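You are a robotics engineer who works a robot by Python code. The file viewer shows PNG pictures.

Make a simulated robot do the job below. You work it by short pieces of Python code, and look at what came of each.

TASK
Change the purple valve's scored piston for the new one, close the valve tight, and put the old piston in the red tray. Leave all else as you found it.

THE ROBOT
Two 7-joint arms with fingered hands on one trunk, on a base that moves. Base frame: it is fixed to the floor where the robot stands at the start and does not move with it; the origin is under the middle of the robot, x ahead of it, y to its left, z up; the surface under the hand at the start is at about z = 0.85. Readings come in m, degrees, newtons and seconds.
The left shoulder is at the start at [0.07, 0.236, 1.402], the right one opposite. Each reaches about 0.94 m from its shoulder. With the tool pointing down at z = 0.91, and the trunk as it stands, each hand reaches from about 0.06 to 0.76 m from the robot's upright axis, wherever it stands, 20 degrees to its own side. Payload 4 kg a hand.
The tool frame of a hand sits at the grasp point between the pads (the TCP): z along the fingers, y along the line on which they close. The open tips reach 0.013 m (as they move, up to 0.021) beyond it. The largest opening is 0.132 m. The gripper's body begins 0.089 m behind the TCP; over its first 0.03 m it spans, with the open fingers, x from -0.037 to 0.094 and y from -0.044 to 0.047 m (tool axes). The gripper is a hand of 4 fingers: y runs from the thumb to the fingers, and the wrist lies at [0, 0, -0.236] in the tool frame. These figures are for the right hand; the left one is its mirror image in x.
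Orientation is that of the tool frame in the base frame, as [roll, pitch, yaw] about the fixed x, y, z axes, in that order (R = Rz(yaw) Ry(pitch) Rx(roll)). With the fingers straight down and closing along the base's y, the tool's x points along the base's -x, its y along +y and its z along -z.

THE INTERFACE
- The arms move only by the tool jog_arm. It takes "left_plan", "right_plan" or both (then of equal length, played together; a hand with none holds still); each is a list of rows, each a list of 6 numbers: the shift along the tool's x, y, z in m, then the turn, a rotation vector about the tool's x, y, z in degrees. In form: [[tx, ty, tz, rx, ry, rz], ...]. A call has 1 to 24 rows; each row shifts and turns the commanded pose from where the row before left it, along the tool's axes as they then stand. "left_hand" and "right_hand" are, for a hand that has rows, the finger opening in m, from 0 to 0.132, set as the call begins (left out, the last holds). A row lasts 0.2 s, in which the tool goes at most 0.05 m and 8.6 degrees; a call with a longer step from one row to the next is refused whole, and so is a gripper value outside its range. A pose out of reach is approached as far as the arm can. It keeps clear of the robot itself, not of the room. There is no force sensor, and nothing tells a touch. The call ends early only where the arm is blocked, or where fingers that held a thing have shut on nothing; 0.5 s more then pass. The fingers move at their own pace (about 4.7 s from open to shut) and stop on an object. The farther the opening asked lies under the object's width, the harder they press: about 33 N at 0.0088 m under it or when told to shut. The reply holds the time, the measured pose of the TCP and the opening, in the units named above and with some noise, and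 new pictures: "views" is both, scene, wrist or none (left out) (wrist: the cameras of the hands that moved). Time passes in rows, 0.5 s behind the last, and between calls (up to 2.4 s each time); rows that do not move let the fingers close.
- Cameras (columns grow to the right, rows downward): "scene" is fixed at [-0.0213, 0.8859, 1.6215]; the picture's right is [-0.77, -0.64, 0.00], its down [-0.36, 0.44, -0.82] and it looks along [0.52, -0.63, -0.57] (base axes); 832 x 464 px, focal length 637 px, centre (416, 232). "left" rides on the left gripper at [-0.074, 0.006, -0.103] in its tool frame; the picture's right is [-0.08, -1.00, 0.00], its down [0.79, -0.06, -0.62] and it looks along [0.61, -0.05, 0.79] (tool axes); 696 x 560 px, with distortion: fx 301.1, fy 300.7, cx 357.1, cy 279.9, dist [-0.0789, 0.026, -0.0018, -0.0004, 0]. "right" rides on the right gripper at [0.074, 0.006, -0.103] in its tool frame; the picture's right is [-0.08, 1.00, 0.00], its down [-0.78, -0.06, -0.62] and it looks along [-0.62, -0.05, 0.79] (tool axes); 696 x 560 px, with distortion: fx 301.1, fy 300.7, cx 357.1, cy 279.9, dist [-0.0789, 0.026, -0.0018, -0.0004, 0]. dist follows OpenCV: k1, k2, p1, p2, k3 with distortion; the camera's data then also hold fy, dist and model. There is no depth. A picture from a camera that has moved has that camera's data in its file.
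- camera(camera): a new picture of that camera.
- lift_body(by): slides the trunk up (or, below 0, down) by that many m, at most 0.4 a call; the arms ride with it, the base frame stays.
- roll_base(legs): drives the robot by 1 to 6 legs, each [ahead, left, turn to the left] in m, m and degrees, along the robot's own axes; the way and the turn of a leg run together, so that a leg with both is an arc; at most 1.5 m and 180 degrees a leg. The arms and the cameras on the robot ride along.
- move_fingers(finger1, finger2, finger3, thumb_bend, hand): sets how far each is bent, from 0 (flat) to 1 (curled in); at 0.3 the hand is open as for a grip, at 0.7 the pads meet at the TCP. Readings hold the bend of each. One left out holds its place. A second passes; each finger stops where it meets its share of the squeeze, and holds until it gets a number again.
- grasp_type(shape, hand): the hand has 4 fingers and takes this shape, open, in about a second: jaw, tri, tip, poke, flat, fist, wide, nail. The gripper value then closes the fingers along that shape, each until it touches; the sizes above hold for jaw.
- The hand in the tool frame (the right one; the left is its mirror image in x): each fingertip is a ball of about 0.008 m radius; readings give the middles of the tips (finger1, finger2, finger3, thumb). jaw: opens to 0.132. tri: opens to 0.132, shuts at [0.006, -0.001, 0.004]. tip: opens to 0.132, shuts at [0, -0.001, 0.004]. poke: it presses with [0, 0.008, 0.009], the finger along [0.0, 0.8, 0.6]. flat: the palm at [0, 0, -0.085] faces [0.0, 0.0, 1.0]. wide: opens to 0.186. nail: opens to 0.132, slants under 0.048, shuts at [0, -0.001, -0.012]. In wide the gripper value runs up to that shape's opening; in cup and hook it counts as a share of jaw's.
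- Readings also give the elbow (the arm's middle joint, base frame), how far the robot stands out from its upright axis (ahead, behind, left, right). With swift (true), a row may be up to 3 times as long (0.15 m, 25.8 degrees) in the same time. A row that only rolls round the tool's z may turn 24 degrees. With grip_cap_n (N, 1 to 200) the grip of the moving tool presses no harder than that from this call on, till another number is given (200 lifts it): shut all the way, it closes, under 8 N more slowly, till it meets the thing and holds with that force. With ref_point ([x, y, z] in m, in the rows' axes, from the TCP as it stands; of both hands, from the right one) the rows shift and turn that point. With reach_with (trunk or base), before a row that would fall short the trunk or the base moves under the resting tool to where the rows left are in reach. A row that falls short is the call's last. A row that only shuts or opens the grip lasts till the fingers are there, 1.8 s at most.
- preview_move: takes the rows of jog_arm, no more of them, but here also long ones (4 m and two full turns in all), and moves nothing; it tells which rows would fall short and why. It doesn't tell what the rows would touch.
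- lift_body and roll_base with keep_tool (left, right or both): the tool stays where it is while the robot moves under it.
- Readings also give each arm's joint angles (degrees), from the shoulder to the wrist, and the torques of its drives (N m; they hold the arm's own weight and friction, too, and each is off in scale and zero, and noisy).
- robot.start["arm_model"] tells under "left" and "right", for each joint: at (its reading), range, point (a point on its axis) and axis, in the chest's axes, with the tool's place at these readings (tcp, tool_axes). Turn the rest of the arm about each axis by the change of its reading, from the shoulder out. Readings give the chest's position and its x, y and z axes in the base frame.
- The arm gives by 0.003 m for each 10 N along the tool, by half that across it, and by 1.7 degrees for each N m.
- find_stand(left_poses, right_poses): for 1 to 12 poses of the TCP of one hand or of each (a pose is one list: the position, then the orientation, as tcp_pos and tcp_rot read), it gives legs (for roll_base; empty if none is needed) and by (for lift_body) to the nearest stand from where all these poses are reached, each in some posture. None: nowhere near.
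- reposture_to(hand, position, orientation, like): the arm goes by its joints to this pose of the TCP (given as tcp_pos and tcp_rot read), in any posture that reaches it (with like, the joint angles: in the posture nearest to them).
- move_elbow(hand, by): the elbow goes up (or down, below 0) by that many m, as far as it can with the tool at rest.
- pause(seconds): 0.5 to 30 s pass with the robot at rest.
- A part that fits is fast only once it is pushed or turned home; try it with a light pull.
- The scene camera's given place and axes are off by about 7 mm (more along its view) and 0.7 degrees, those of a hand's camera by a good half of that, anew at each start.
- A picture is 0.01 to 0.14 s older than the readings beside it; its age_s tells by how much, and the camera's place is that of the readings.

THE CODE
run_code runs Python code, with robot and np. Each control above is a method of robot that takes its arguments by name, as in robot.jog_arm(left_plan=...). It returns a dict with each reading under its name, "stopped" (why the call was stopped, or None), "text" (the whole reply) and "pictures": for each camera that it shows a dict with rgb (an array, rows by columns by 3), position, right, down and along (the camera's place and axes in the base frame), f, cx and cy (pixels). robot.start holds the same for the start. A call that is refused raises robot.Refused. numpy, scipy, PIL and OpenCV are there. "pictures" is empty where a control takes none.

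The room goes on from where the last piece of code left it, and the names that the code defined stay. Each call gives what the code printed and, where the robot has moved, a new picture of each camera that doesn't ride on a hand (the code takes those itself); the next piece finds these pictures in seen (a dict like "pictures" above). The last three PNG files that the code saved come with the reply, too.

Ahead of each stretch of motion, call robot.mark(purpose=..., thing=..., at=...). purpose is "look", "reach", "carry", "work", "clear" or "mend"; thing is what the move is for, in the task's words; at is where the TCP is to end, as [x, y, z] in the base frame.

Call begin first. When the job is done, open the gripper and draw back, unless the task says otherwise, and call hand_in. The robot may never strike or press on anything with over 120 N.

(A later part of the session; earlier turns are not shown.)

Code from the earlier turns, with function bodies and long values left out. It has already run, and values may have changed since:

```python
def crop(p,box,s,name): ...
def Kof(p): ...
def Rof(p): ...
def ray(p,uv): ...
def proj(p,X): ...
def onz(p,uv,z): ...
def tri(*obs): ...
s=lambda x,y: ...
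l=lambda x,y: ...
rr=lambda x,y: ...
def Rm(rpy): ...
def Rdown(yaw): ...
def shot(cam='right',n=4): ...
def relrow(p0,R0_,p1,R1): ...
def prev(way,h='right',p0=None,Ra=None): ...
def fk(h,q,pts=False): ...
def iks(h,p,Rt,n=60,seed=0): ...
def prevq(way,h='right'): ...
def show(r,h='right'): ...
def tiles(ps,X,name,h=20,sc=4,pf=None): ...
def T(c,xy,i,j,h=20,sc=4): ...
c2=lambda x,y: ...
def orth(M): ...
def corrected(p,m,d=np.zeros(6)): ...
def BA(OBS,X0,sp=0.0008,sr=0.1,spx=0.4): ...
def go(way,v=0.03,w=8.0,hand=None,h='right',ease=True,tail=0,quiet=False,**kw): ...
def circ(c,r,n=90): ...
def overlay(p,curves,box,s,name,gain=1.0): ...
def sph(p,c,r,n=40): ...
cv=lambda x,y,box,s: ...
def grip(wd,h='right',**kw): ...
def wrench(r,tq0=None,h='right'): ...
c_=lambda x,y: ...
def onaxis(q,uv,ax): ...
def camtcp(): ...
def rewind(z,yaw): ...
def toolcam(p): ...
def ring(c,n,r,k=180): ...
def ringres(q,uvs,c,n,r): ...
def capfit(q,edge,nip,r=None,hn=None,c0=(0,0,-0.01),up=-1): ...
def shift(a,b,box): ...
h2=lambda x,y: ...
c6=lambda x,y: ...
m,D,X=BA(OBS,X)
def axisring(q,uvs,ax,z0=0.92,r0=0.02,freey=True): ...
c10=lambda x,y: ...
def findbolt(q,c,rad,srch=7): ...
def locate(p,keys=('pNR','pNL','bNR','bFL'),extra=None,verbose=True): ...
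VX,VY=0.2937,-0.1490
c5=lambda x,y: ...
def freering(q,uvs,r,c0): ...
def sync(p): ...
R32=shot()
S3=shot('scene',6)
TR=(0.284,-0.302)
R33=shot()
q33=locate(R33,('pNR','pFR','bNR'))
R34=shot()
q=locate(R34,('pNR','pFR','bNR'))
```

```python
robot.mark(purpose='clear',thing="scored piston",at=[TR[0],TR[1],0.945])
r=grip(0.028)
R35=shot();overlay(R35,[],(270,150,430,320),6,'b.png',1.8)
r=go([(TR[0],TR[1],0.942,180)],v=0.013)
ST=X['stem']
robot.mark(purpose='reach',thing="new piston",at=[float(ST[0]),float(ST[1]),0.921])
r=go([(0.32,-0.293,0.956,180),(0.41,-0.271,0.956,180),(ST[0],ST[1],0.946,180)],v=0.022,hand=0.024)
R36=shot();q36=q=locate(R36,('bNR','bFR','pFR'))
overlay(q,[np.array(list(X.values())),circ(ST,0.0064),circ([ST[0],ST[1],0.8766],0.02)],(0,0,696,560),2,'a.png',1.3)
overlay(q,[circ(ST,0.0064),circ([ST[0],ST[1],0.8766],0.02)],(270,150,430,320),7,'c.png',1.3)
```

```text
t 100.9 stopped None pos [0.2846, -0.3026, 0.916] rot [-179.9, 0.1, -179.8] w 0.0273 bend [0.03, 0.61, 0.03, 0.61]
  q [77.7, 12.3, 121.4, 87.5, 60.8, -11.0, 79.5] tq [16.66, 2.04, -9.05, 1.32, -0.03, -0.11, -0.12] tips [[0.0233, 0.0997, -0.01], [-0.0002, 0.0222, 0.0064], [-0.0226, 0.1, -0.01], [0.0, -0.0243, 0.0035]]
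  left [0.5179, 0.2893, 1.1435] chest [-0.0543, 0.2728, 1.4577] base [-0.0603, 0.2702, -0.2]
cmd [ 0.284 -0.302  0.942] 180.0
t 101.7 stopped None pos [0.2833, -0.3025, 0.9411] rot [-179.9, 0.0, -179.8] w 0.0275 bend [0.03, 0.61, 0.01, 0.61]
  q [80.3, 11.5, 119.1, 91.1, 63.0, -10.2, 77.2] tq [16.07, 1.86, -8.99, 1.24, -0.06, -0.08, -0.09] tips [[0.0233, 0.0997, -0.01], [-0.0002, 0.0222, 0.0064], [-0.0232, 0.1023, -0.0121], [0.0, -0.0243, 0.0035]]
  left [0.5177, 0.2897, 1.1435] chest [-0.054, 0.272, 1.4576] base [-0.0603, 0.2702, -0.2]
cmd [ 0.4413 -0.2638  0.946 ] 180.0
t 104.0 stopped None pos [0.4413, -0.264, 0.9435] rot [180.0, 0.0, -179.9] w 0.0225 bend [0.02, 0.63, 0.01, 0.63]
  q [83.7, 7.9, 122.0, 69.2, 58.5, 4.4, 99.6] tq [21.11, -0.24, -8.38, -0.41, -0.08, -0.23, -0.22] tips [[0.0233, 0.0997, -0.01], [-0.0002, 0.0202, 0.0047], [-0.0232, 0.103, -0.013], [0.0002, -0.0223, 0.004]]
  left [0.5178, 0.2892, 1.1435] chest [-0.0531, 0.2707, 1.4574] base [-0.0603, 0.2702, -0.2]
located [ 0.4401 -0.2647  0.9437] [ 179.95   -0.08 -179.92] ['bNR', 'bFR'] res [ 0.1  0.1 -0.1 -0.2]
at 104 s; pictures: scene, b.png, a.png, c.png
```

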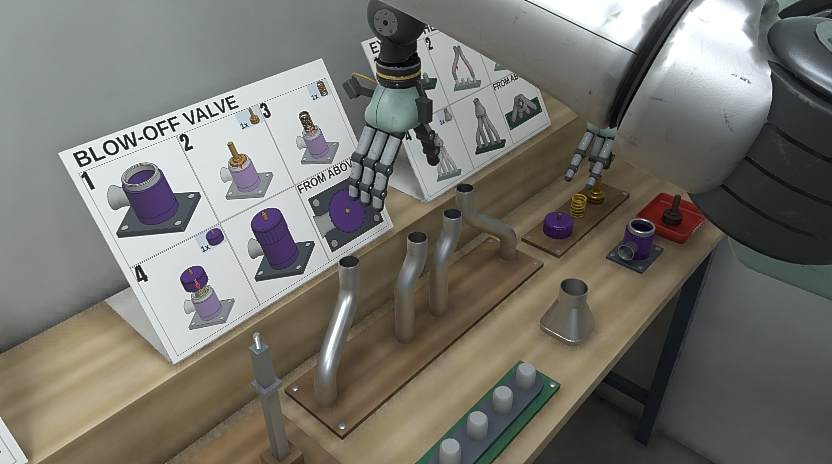

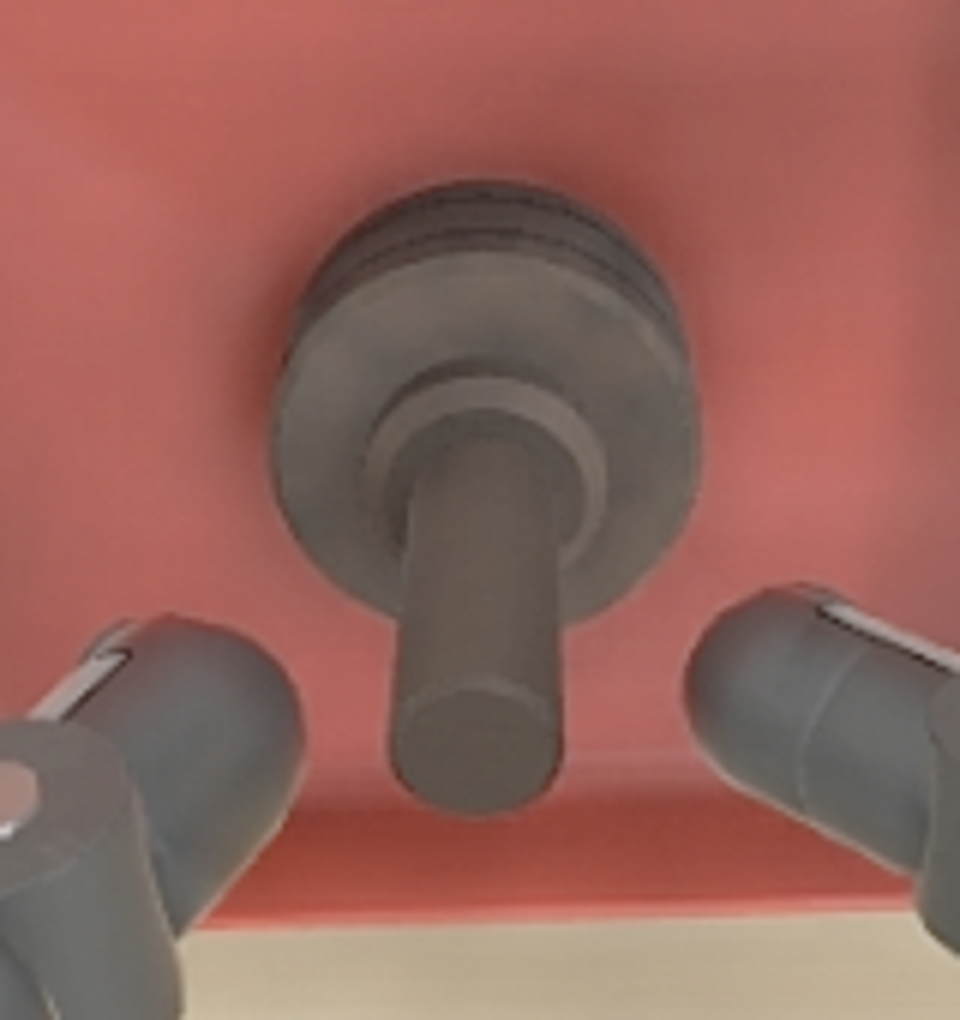

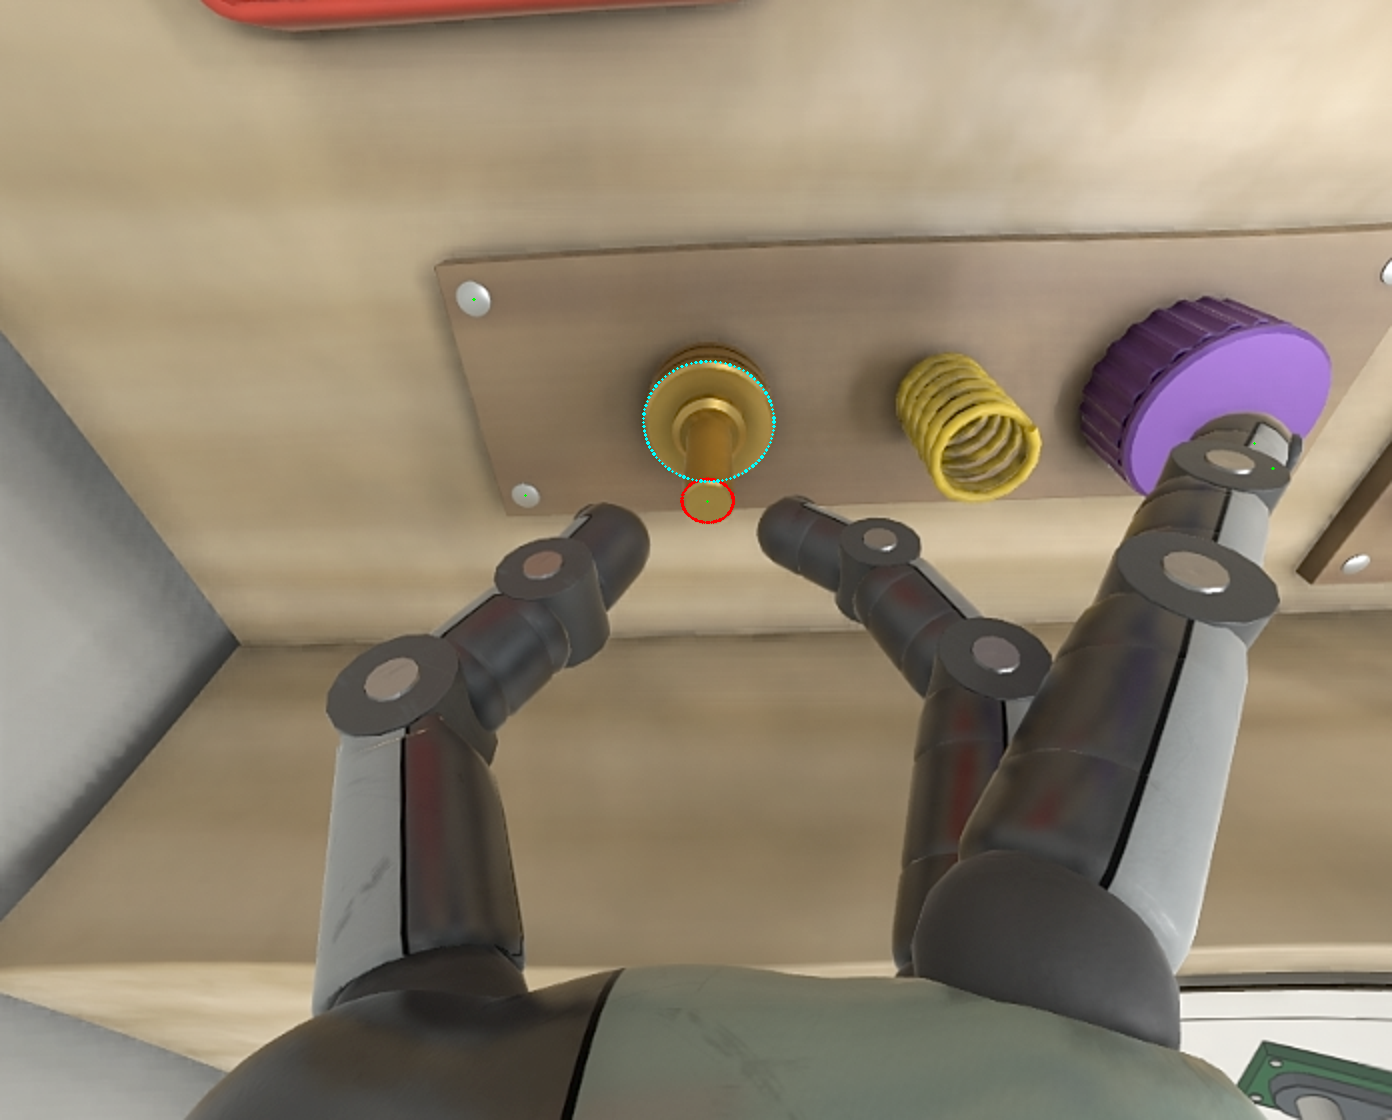

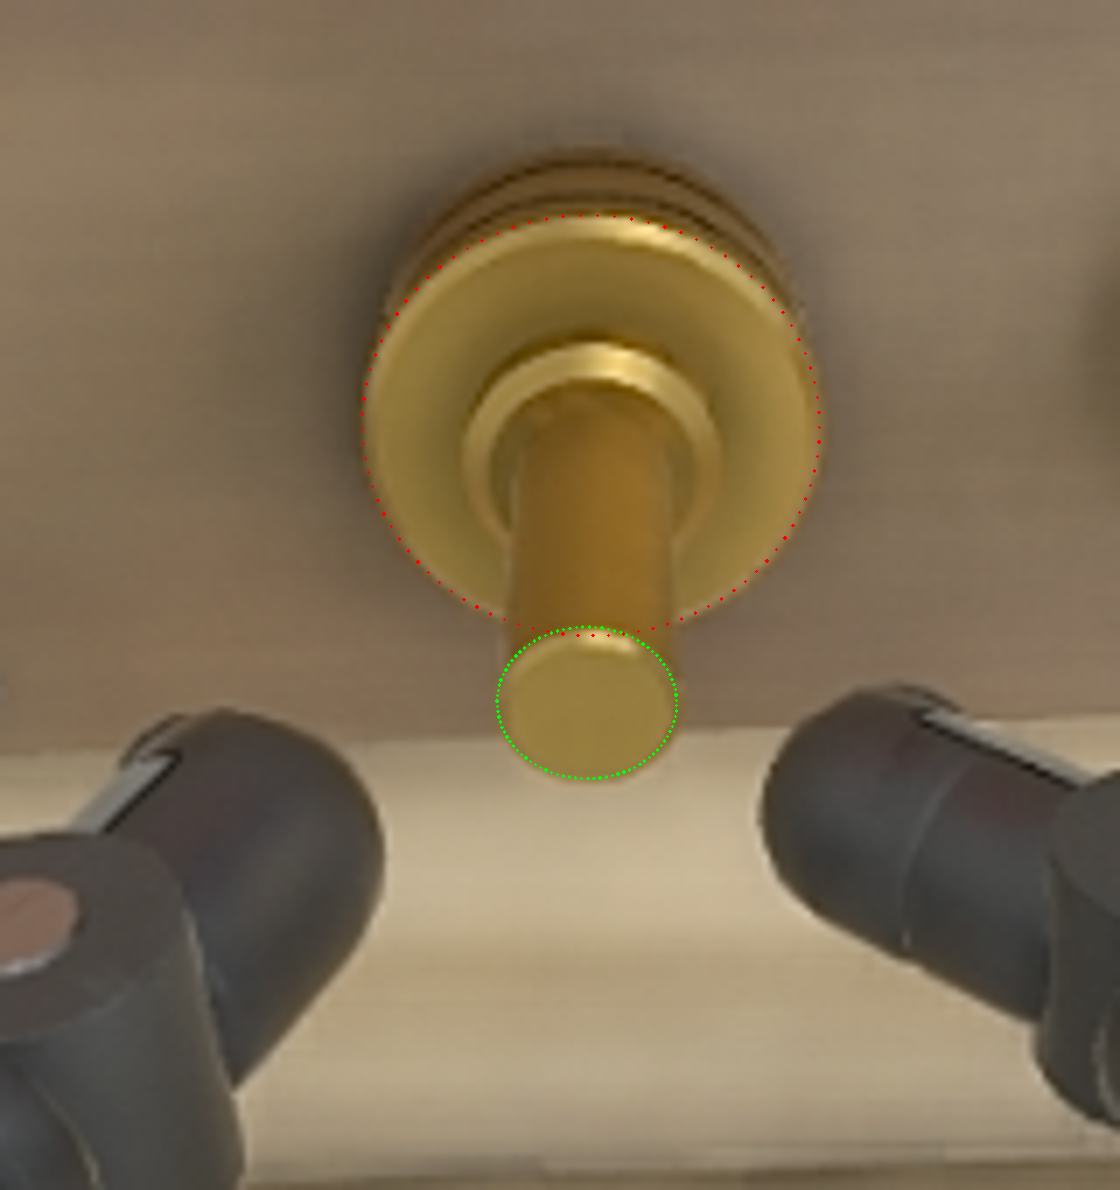

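```python
r=go([(0.4415,-0.2639,0.9217,180)],v=0.007,hand=0.02)
R37=shot();q=locate(R37,('bNR','bFR'))
overlay(q,[circ(ST,0.0064),circ([ST[0],ST[1],0.8766],0.02)],(270,150,430,320),7,'c.png',1.3)
```

```text
cmd [ 0.4415 -0.2639  0.9217] 180.0
t 105.3 stopped None pos [0.4402, -0.2633, 0.9186] rot [180.0, 0.0, -179.8] w 0.0192 bend [0.03, 0.64, 0.02, 0.64]
  q [80.9, 9.1, 123.9, 65.5, 56.7, 4.2, 101.2] tq [20.42, 1.31, -7.89, -0.29, -0.09, -0.07, -0.09] tips [[0.0233, 0.0997, -0.01], [-0.0009, 0.0182, 0.0053], [-0.0234, 0.101, -0.0114], [0.0002, -0.0193, 0.0037]]
  left [0.5179, 0.2893, 1.1434] chest [-0.0532, 0.2707, 1.4574] base [-0.0603, 0.2702, -0.2]
located [ 0.4403 -0.2642  0.9189] [ 179.93   -0.02 -179.88] ['bNR', 'bFR'] res [-0.   0.1 -0.  -0.1]
at 105 s; pictures: scene, c.png
```

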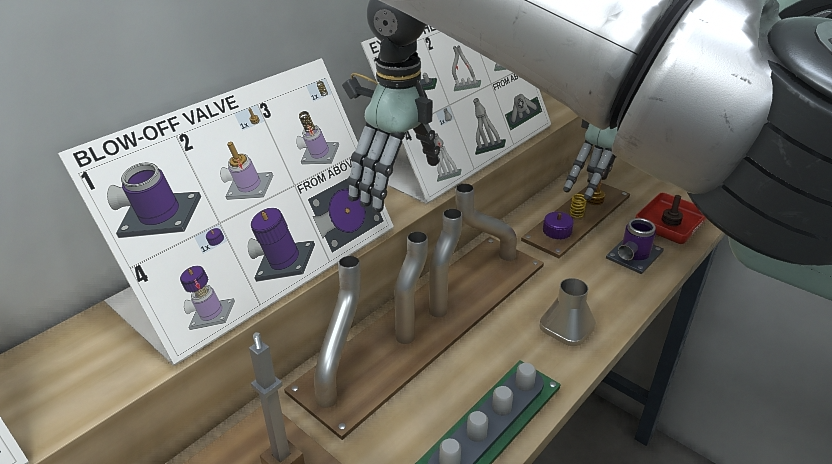

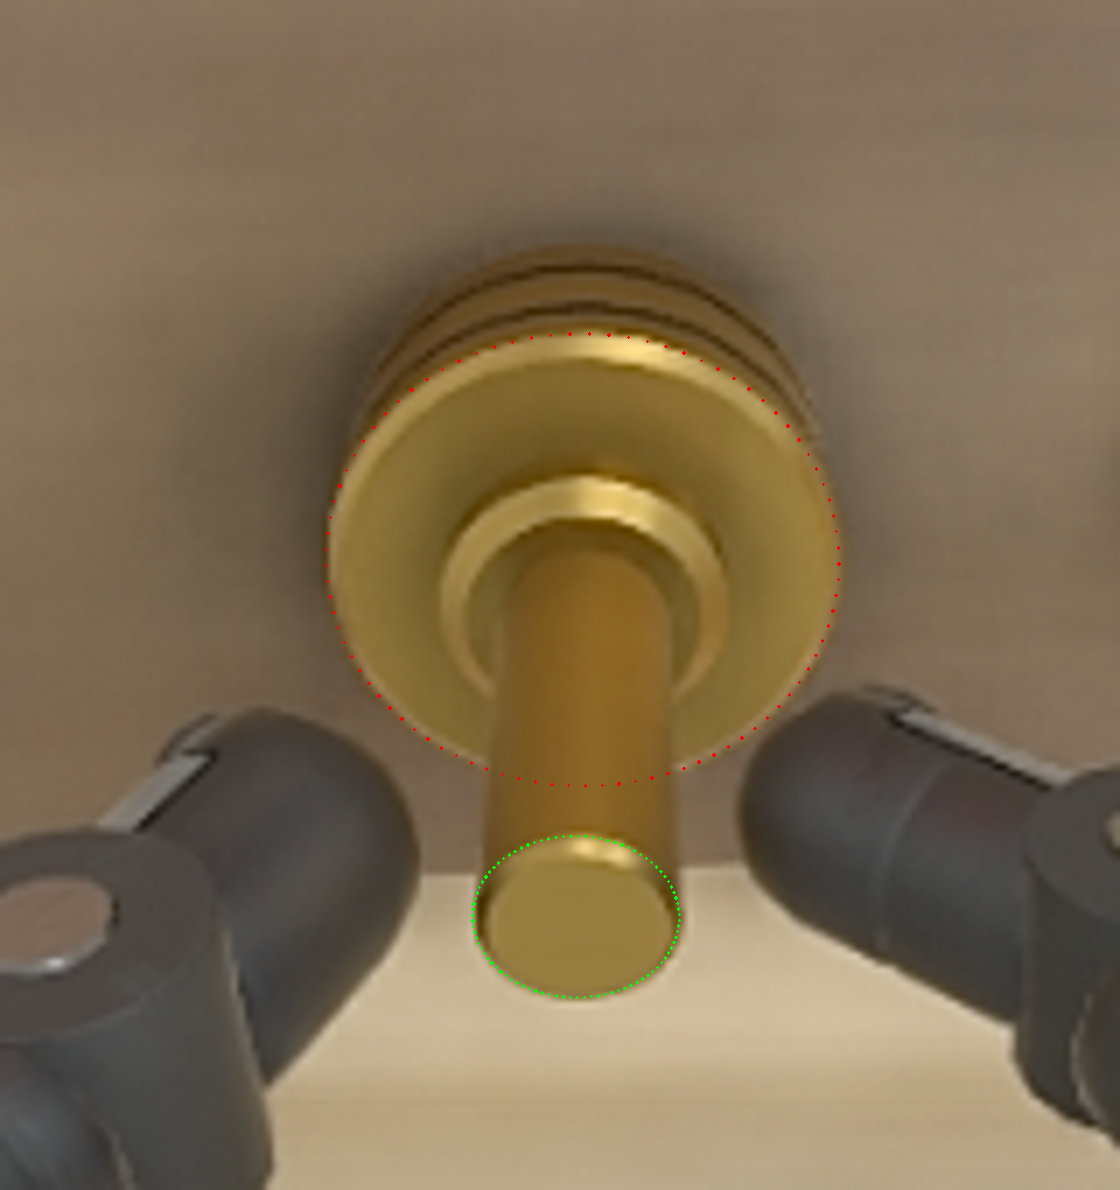

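```python
r=go([(0.4427,-0.2641,0.9231,180)],hand=0.0,grip_cap_n=10,tail=6)
R38=shot();q=locate(R38,('bNR','bFR'))
overlay(q,[circ(ST,0.0064),circ([ST[0],ST[1],0.8766],0.02)],(270,150,430,320),7,'c.png',1.3)
```

```text
cmd [ 0.4427 -0.2641  0.9231] 180.0
t 106.8 stopped None pos [0.4433, -0.2663, 0.9203] rot [-179.9, 0.1, -179.8] w 0.0072 bend [0.16, 0.67, 0.15, 0.68]
  q [81.0, 9.3, 123.8, 65.1, 56.8, 4.4, 101.3] tq [21.1, 0.61, -8.1, -0.81, -0.04, -0.14, -0.12] tips [[0.0224, 0.0861, 0.0002], [-0.0004, 0.0135, 0.0053], [-0.0232, 0.088, -0.0004], [-0.0005, -0.0126, 0.0037]]
  left [0.5178, 0.2892, 1.1435] chest [-0.0532, 0.2707, 1.4574] base [-0.0603, 0.2702, -0.2]
located [ 0.4418 -0.2653  0.9207] [ 179.96   -0.01 -179.88] ['bNR', 'bFR'] res [ 0.2  0.1 -0.2 -0.2]
at 107 s; pictures: scene, c.png
```

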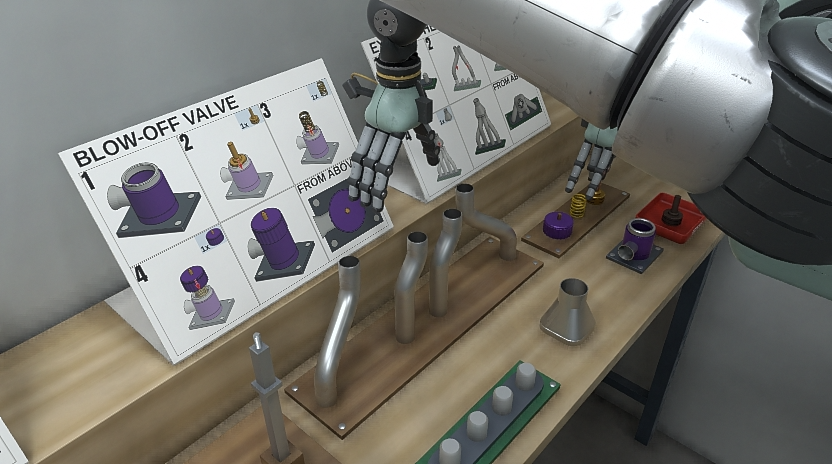

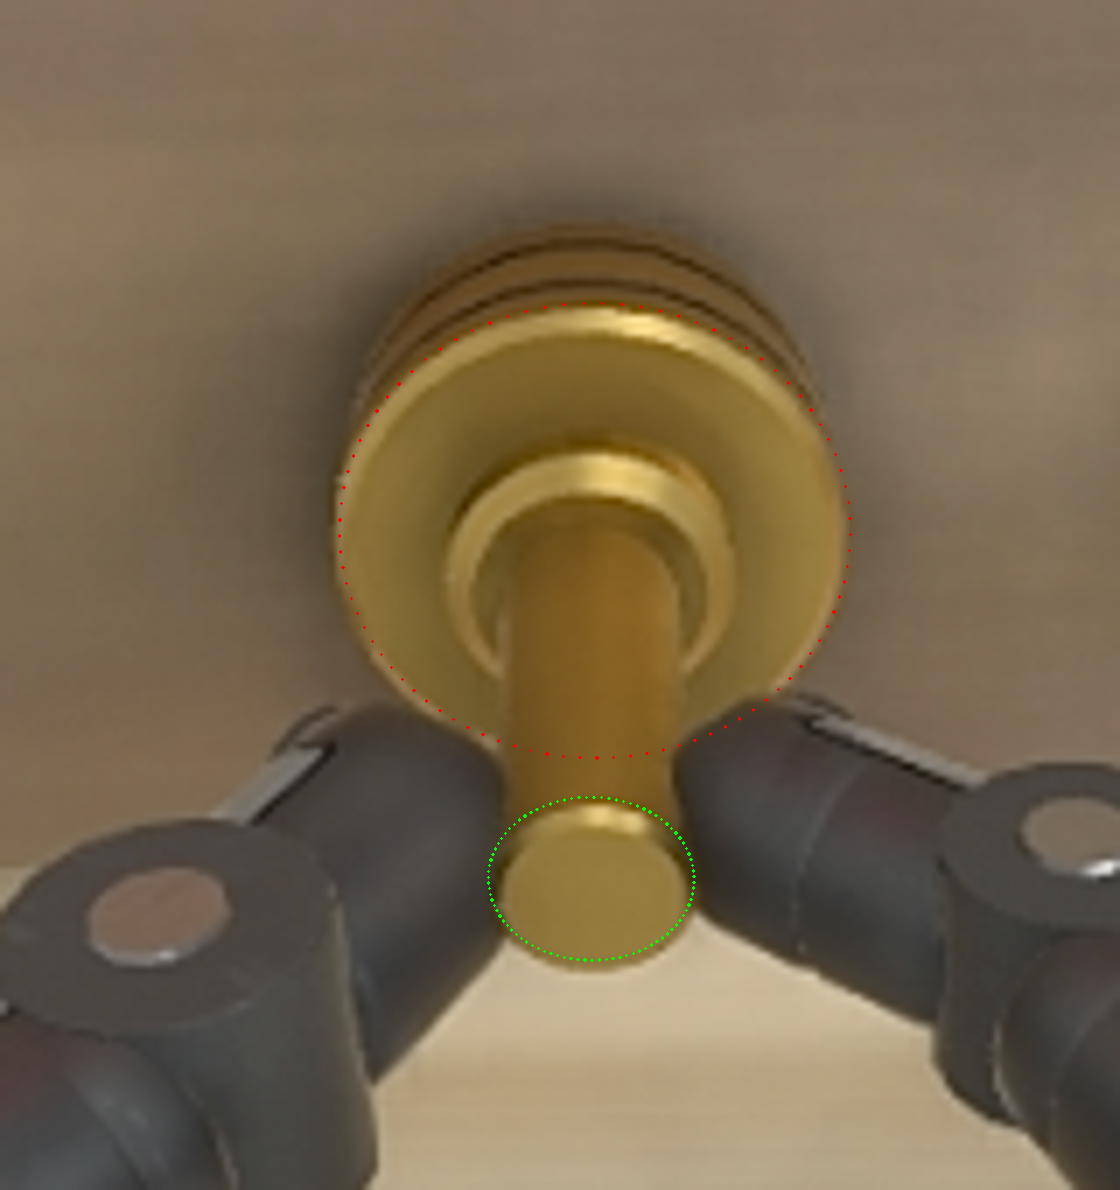

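```python
robot.mark(purpose='carry',thing="new piston",at=[VX,VY,0.930])
r=go([(0.4427,-0.2641,0.945,180)],v=0.007)
R39=shot();sh=shift(R38,R39,(335,255,375,292));print(sh)
if abs(sh).max()<3:
    r=go([(0.43,-0.255,0.975,180),(0.39,-0.224,0.998,180),(0.32,-0.169,1.002,180),(0.2942,-0.1488,0.996,180)],v=0.014)
R40=shot(n=6);q40=q=locate(R40,('pNR','pNL','bNR','pFL'))
overlay(q,[circ([VX,VY,0.9193],0.0212),circ([q['tcp'][0],q['tcp'][1],q['tcp'][2]-0.044],0.02),circ([q['tcp'][0],q['tcp'][1],q['tcp'][2]-0.001],0.0064)],(270,150,430,320),7,'a.png',1.3)
overlay(q,[],(270,150,430,320),7,'b.png',1.3)
S3=shot('scene',8);crop(S3,(610,180,680,270),12,'c.png')
```

```text
cmd [ 0.4427 -0.2641  0.945 ] 180.0
t 108.3 stopped None pos [0.4433, -0.2648, 0.9428] rot [-179.9, 0.1, -179.8] w 0.0072 bend [0.19, 0.67, 0.18, 0.68]
  q [83.6, 8.0, 122.1, 68.8, 58.4, 4.5, 99.8] tq [21.0, 1.01, -8.35, -0.79, 0.1, -0.02, -0.2] tips [[0.0236, 0.0841, 0.0021], [-0.0004, 0.0135, 0.0053], [-0.0223, 0.0842, 0.001], [-0.0005, -0.0126, 0.0037]]
  left [0.5179, 0.2893, 1.1434] chest [-0.053, 0.2707, 1.4574] base [-0.0603, 0.2702, -0.2]
[ 0.82 -0.04]
cmd [ 0.2942 -0.1488  0.996 ] 180.0
t 112.1 stopped None pos [0.2924, -0.1487, 0.9951] rot [-179.9, 0.1, -179.8] w 0.0072 bend [0.19, 0.67, 0.17, 0.68]
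  q [89.8, -13.6, 120.2, 117.9, 62.9, -14.1, 78.8] tq [17.02, -0.17, -8.42, 1.73, -0.07, -0.01, -0.14] tips [[0.0236, 0.0841, 0.0021], [-0.0004, 0.0135, 0.0053], [-0.023, 0.0864, 0.0008], [-0.0005, -0.0126, 0.0037]]
  left [0.5178, 0.2895, 1.1435] chest [-0.0541, 0.2719, 1.4588] base [-0.0603, 0.2702, -0.2]
located [ 0.2929 -0.149   0.9951] [ 179.92    0.06 -179.71] ['pNR', 'pNL', 'bNR', 'pFL'] res [ 0.3 -0.3 -0.1 -0.1  0.2  0.4 -0.2  0.1]
at 112 s; pictures: scene, a.png, b.png, c.png
```

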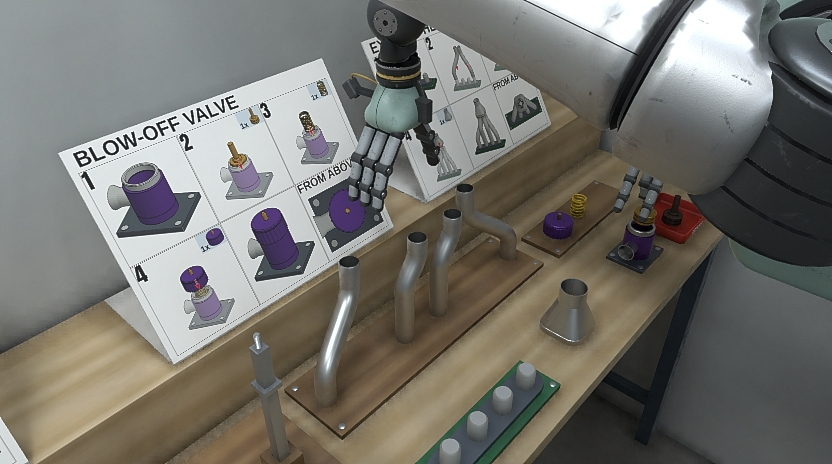

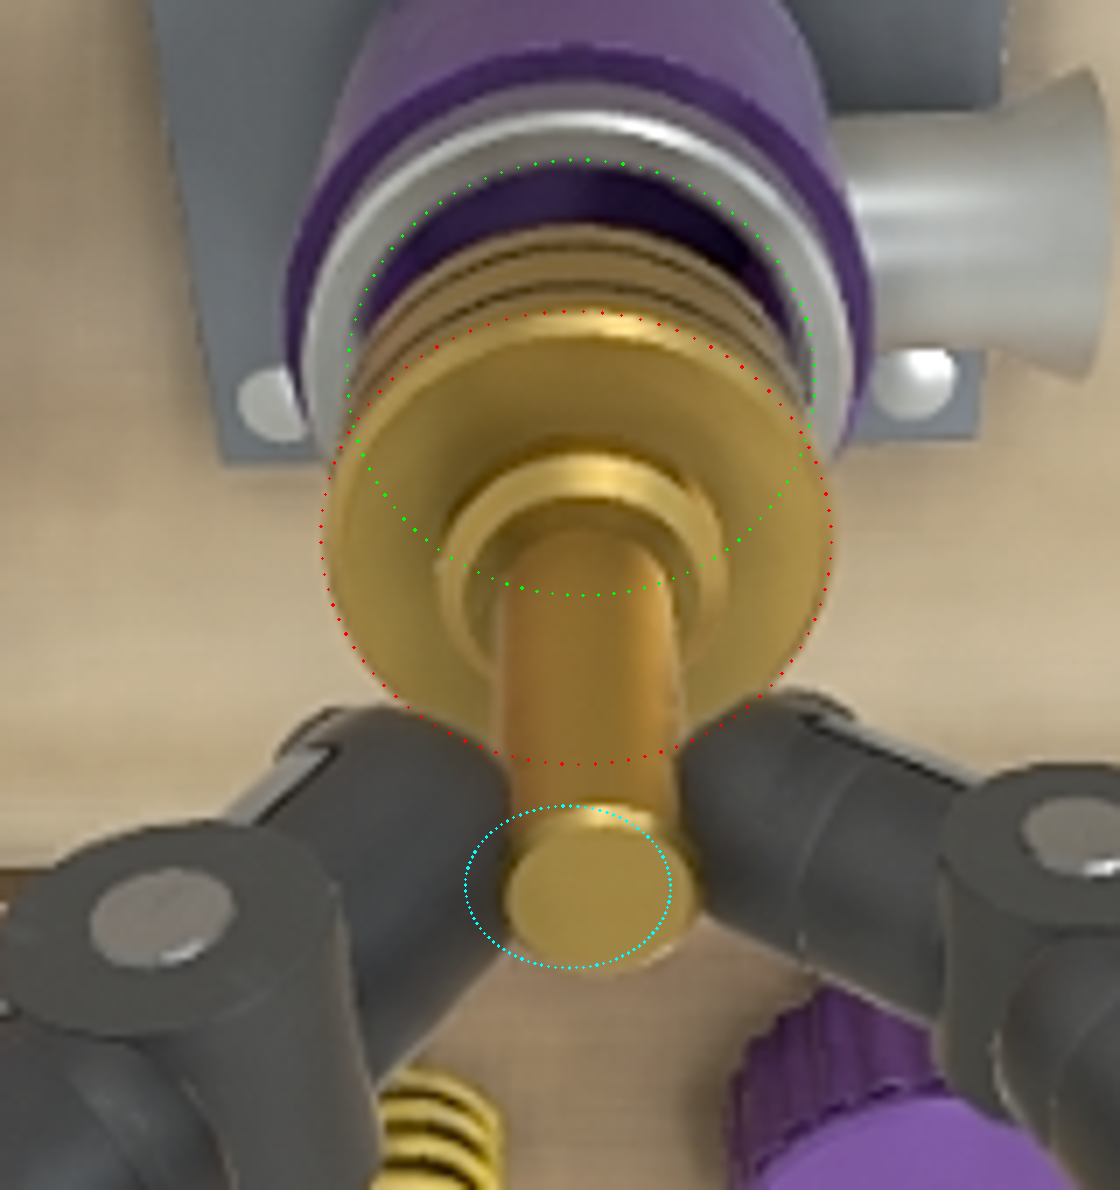

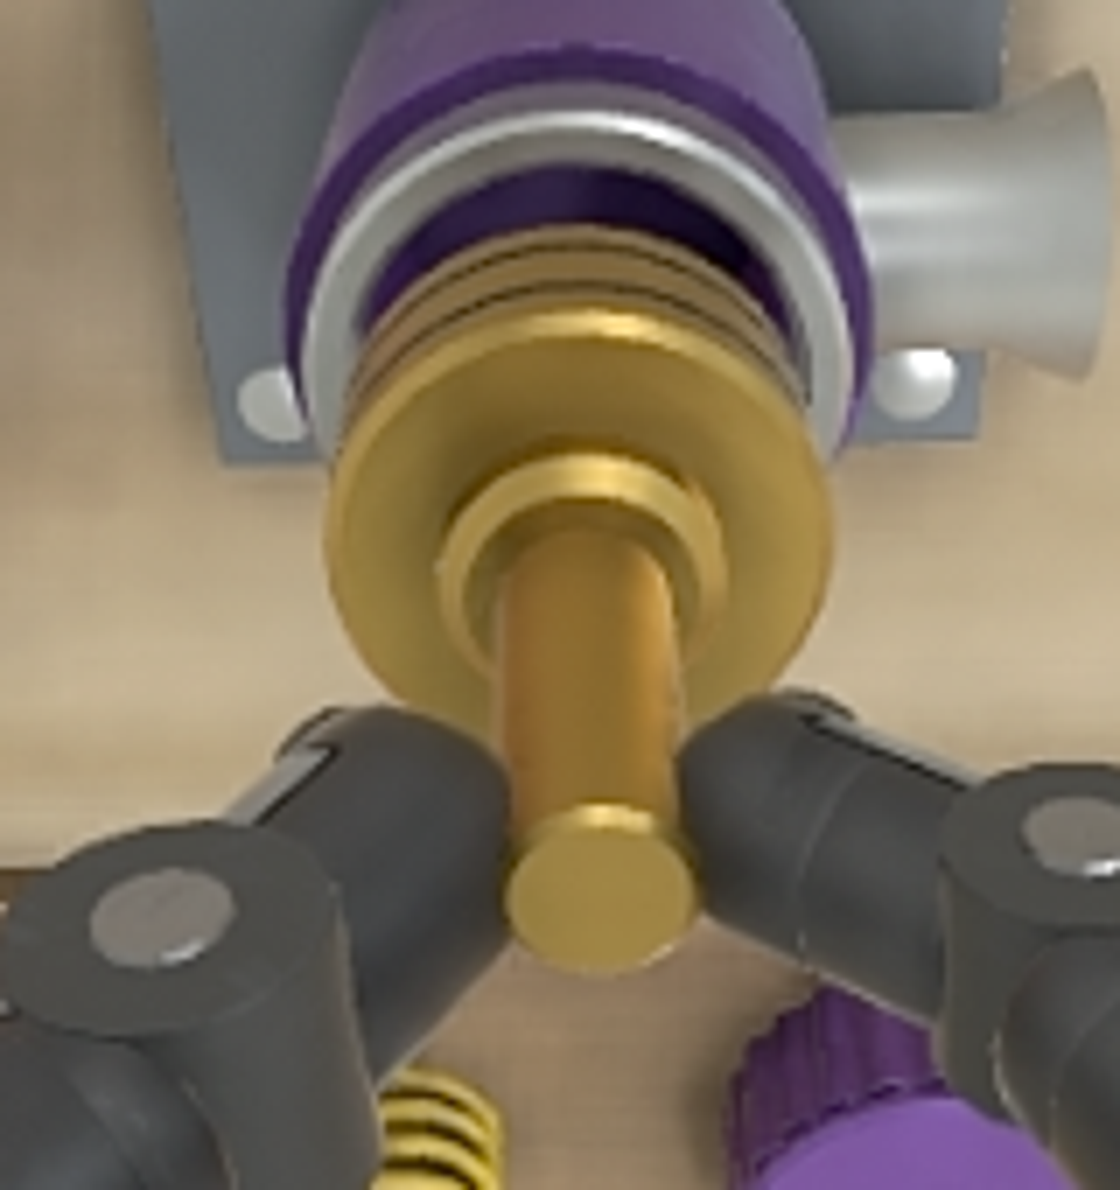

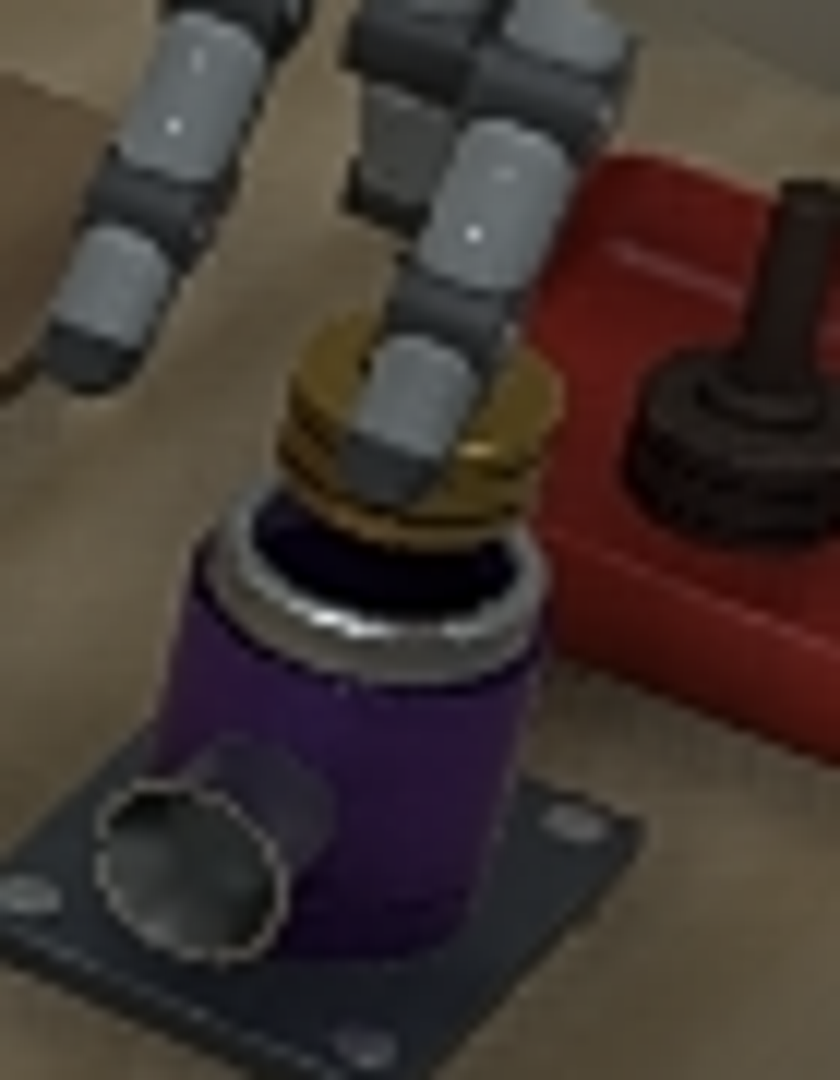

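```python
r=go([(0.2944,-0.1484,0.9855,180)],v=0.003)
R41=shot(n=6);q=locate(R41,('pNR','pNL','bNR','pFL'))
print(shift(R40,R41,(335,255,375,292)),shift(R40,R41,(322,200,385,245)))
overlay(q,[circ([VX,VY,0.9193],0.0212),circ([VX,VY,q['tcp'][2]-0.044],0.02)],(270,150,430,320),7,'a.png',1.3)
S3=shot('scene',8);crop(S3,(610,180,680,270),12,'c.png')
```

```text
cmd [ 0.2944 -0.1484  0.9855] 180.0
t 113.4 stopped None pos [0.2943, -0.1467, 0.9852] rot [-179.9, 0.0, -179.8] w 0.0072 bend [0.19, 0.67, 0.17, 0.68]
  q [88.6, -13.5, 121.0, 116.5, 62.0, -14.9, 80.1] tq [17.42, -0.59, -8.63, 1.96, -0.16, -0.15, -0.13] tips [[0.0236, 0.0841, 0.0021], [-0.0004, 0.0135, 0.0053], [-0.023, 0.0864, 0.0008], [-0.0005, -0.0126, 0.0037]]
  left [0.5179, 0.2896, 1.1434] chest [-0.054, 0.2719, 1.4588] base [-0.0603, 0.2702, -0.2]
located [ 0.2944 -0.1482  0.9833] [-179.96    0.05 -179.87] ['pNR', 'pNL', 'bNR', 'pFL'] res [ 0.  -0.1 -0.3 -0.2  0.2  0.5  0.3 -0.3]
[0.03 0.09] [-0.1  -0.13]
at 113 s; pictures: scene, a.png, c.png
```

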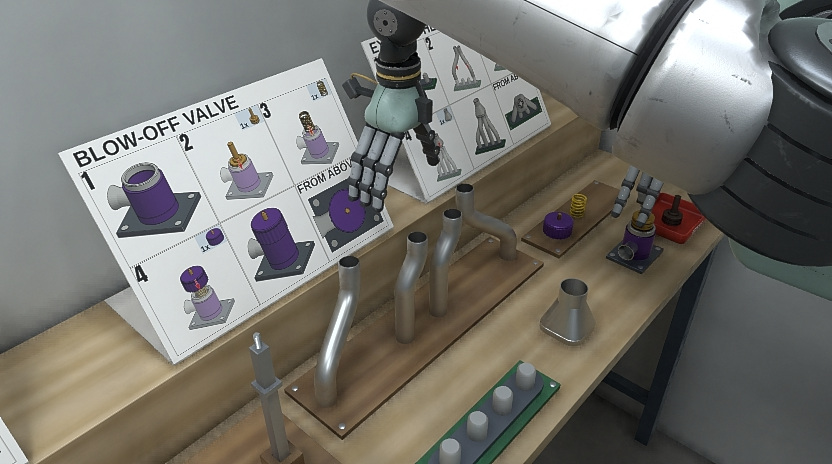

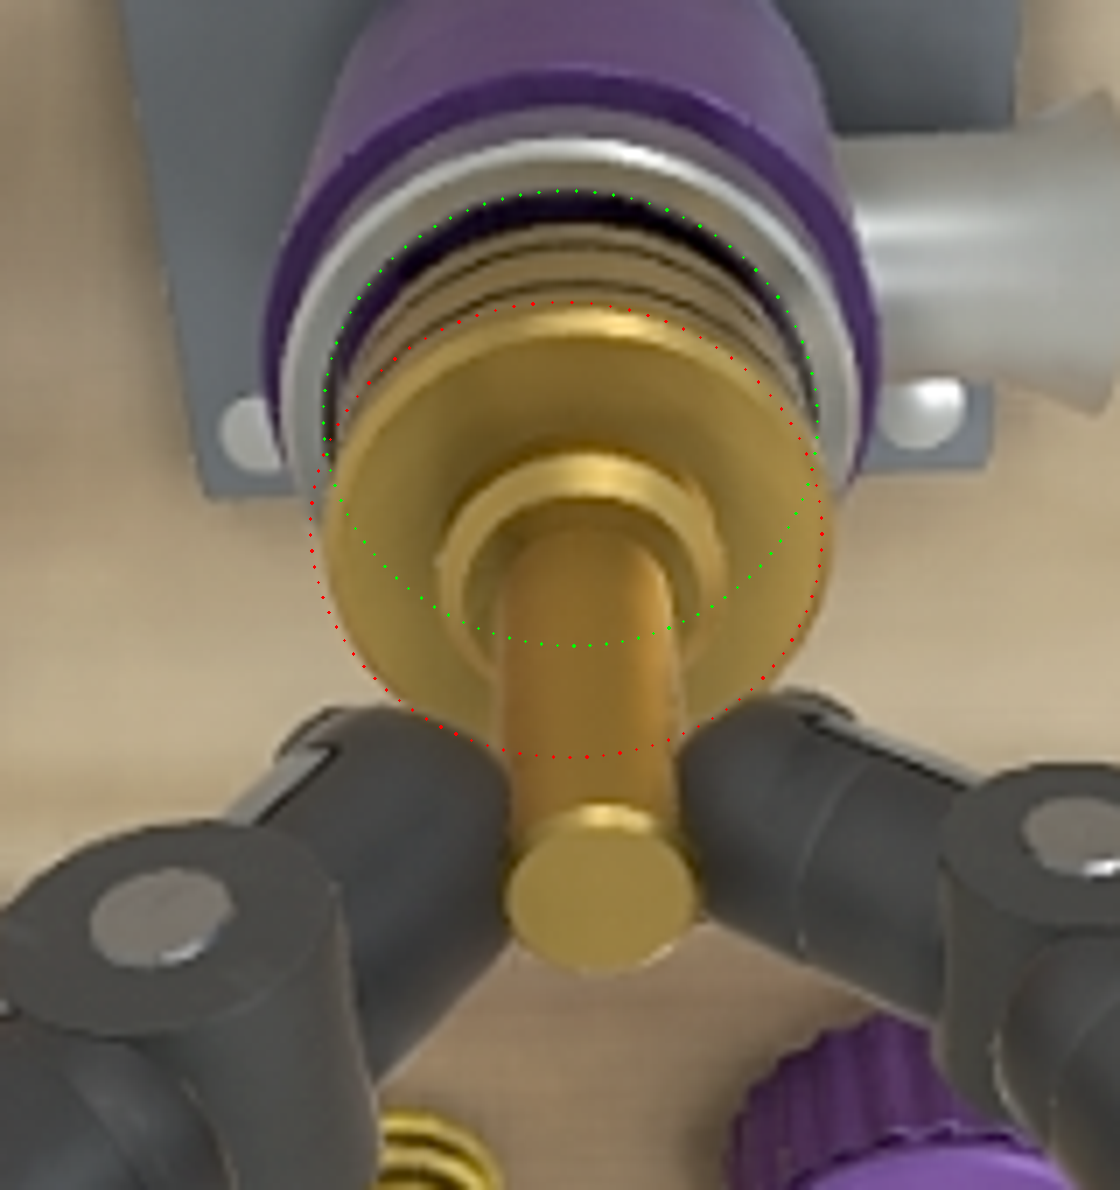

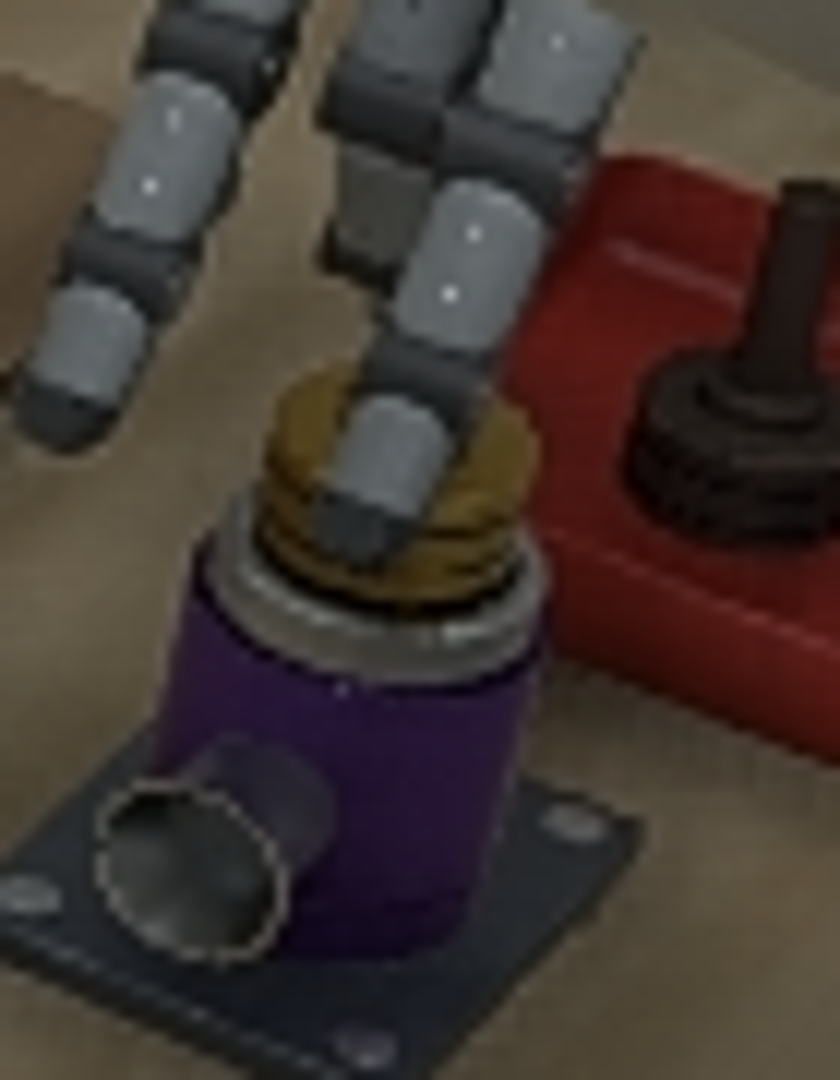

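```python
r=go([(0.2938,-0.1491,0.984,180),(0.2938,-0.1497,0.976,180)],v=0.002)
R42=shot(n=6);q=locate(R42,('pNR','pNL','bNR','pFL'))
s1=shift(R41,R42,(335,255,375,292));print(s1)
overlay(q,[circ([VX,VY,0.9193],0.0212),circ([VX,VY,q['tcp'][2]-0.044],0.02),circ([VX,VY,q['tcp'][2]-0.001],0.0064)],(270,150,430,320),7,'a.png',1.3)
```

```text
cmd [ 0.2938 -0.1497  0.976 ] 180.0
t 114.8 stopped None pos [0.2932, -0.1495, 0.9748] rot [180.0, 0.0, -179.8] w 0.0072 bend [0.19, 0.67, 0.17, 0.68]
  q [87.4, -12.9, 121.6, 115.3, 61.4, -15.8, 80.7] tq [17.2, 0.12, -8.9, 2.21, -0.18, -0.14, -0.14] tips [[0.0236, 0.0841, 0.0021], [-0.0004, 0.0135, 0.0053], [-0.023, 0.0864, 0.0008], [-0.0005, -0.0126, 0.0037]]
  left [0.5179, 0.2895, 1.1434] chest [-0.054, 0.2718, 1.4588] base [-0.0603, 0.2702, -0.2]
located [ 0.2926 -0.1497  0.9738] [ 179.96    0.11 -179.75] ['pNR', 'pNL', 'bNR', 'pFL'] res [ 0.   0.   0.   0.1  0.2  0.5 -0.2 -0.6]
[-0.19 -0.39]
at 115 s; pictures: scene, a.png
```

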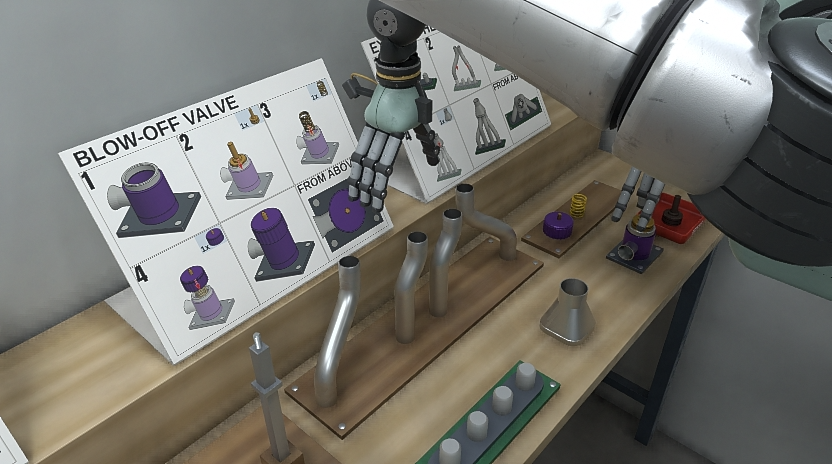

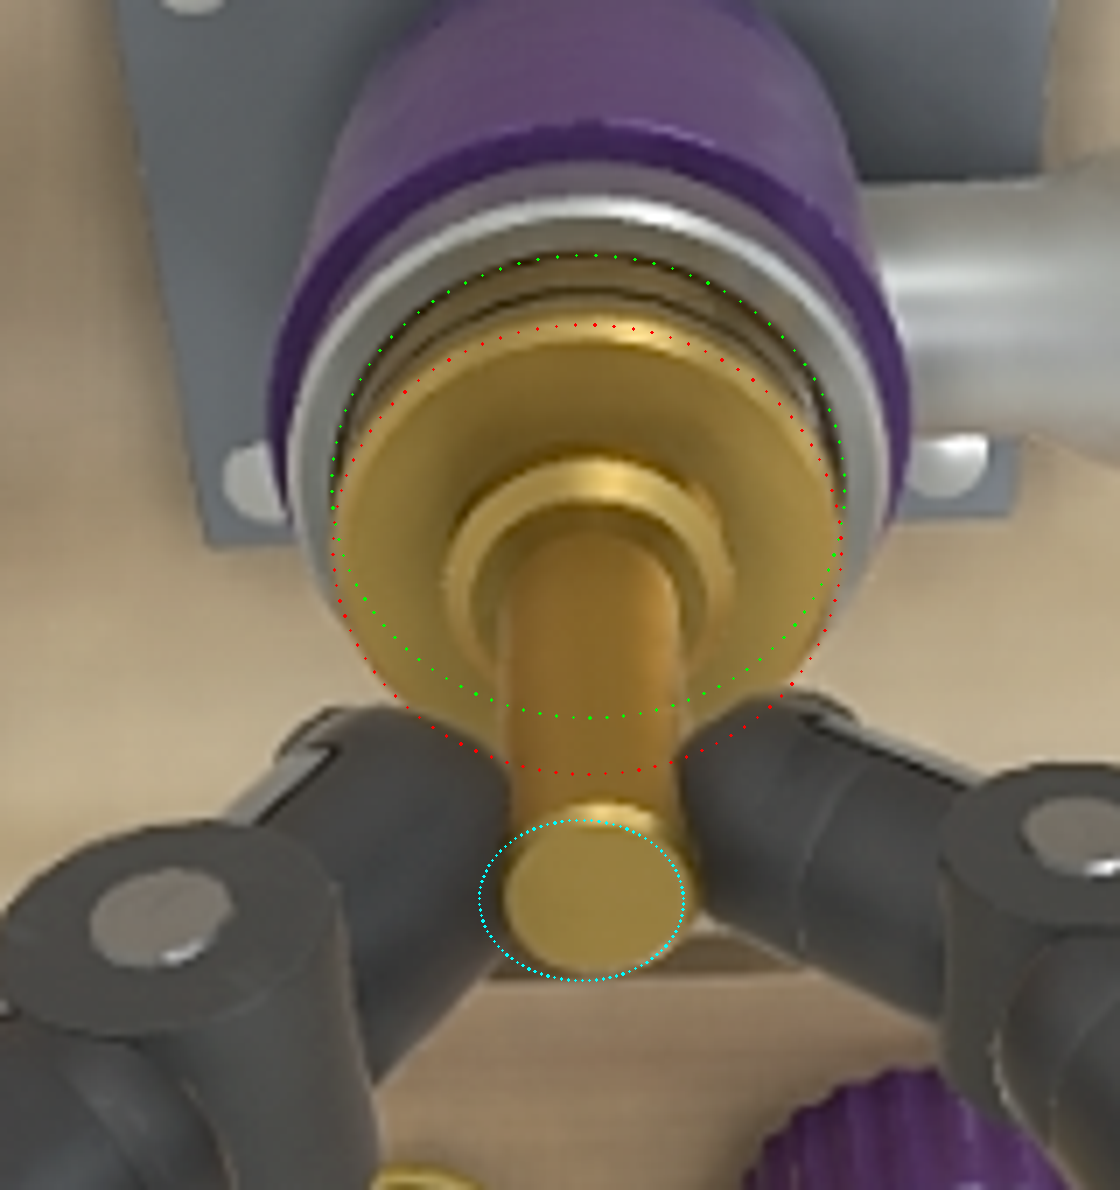

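```python
r=go([(0.2944,-0.1503,0.97,180),(0.2938,-0.1500,0.9312,180)],v=0.005)
R43=shot(n=6);q=locate(R43,('pNR','pNL','bNR'))
s1=shift(R42,R43,(340,262,372,290));print(s1)
overlay(q,[circ([VX,VY,0.9193],0.0212),circ([VX,VY,0.9293],0.0064)],(270,190,430,320),8,'a.png',1.5)
```

```text
cmd [ 0.2938 -0.15    0.9312] 180.0
t 117.1 stopped None pos [0.2925, -0.1488, 0.932] rot [-179.9, 0.0, -179.8] w 0.0073 bend [0.19, 0.67, 0.17, 0.68]
  q [82.4, -11.7, 124.5, 109.5, 57.7, -18.7, 85.1] tq [17.27, -0.3, -8.75, 2.82, -0.26, 0.05, -0.17] tips [[0.0236, 0.0841, 0.0021], [-0.0004, 0.0135, 0.0053], [-0.0226, 0.0867, 0.0], [-0.0005, -0.0126, 0.0037]]
  left [0.5179, 0.2896, 1.1435] chest [-0.054, 0.272, 1.4588] base [-0.0603, 0.2702, -0.2]
located [ 0.2925 -0.1499  0.9299] [-179.97    0.1  -179.78] ['pNR', 'pNL', 'bNR'] res [-0.1 -0.1 -0.2 -0.1  0.4  0.1]
[-0.66  0.05]
at 117 s; pictures: scene, a.png
```

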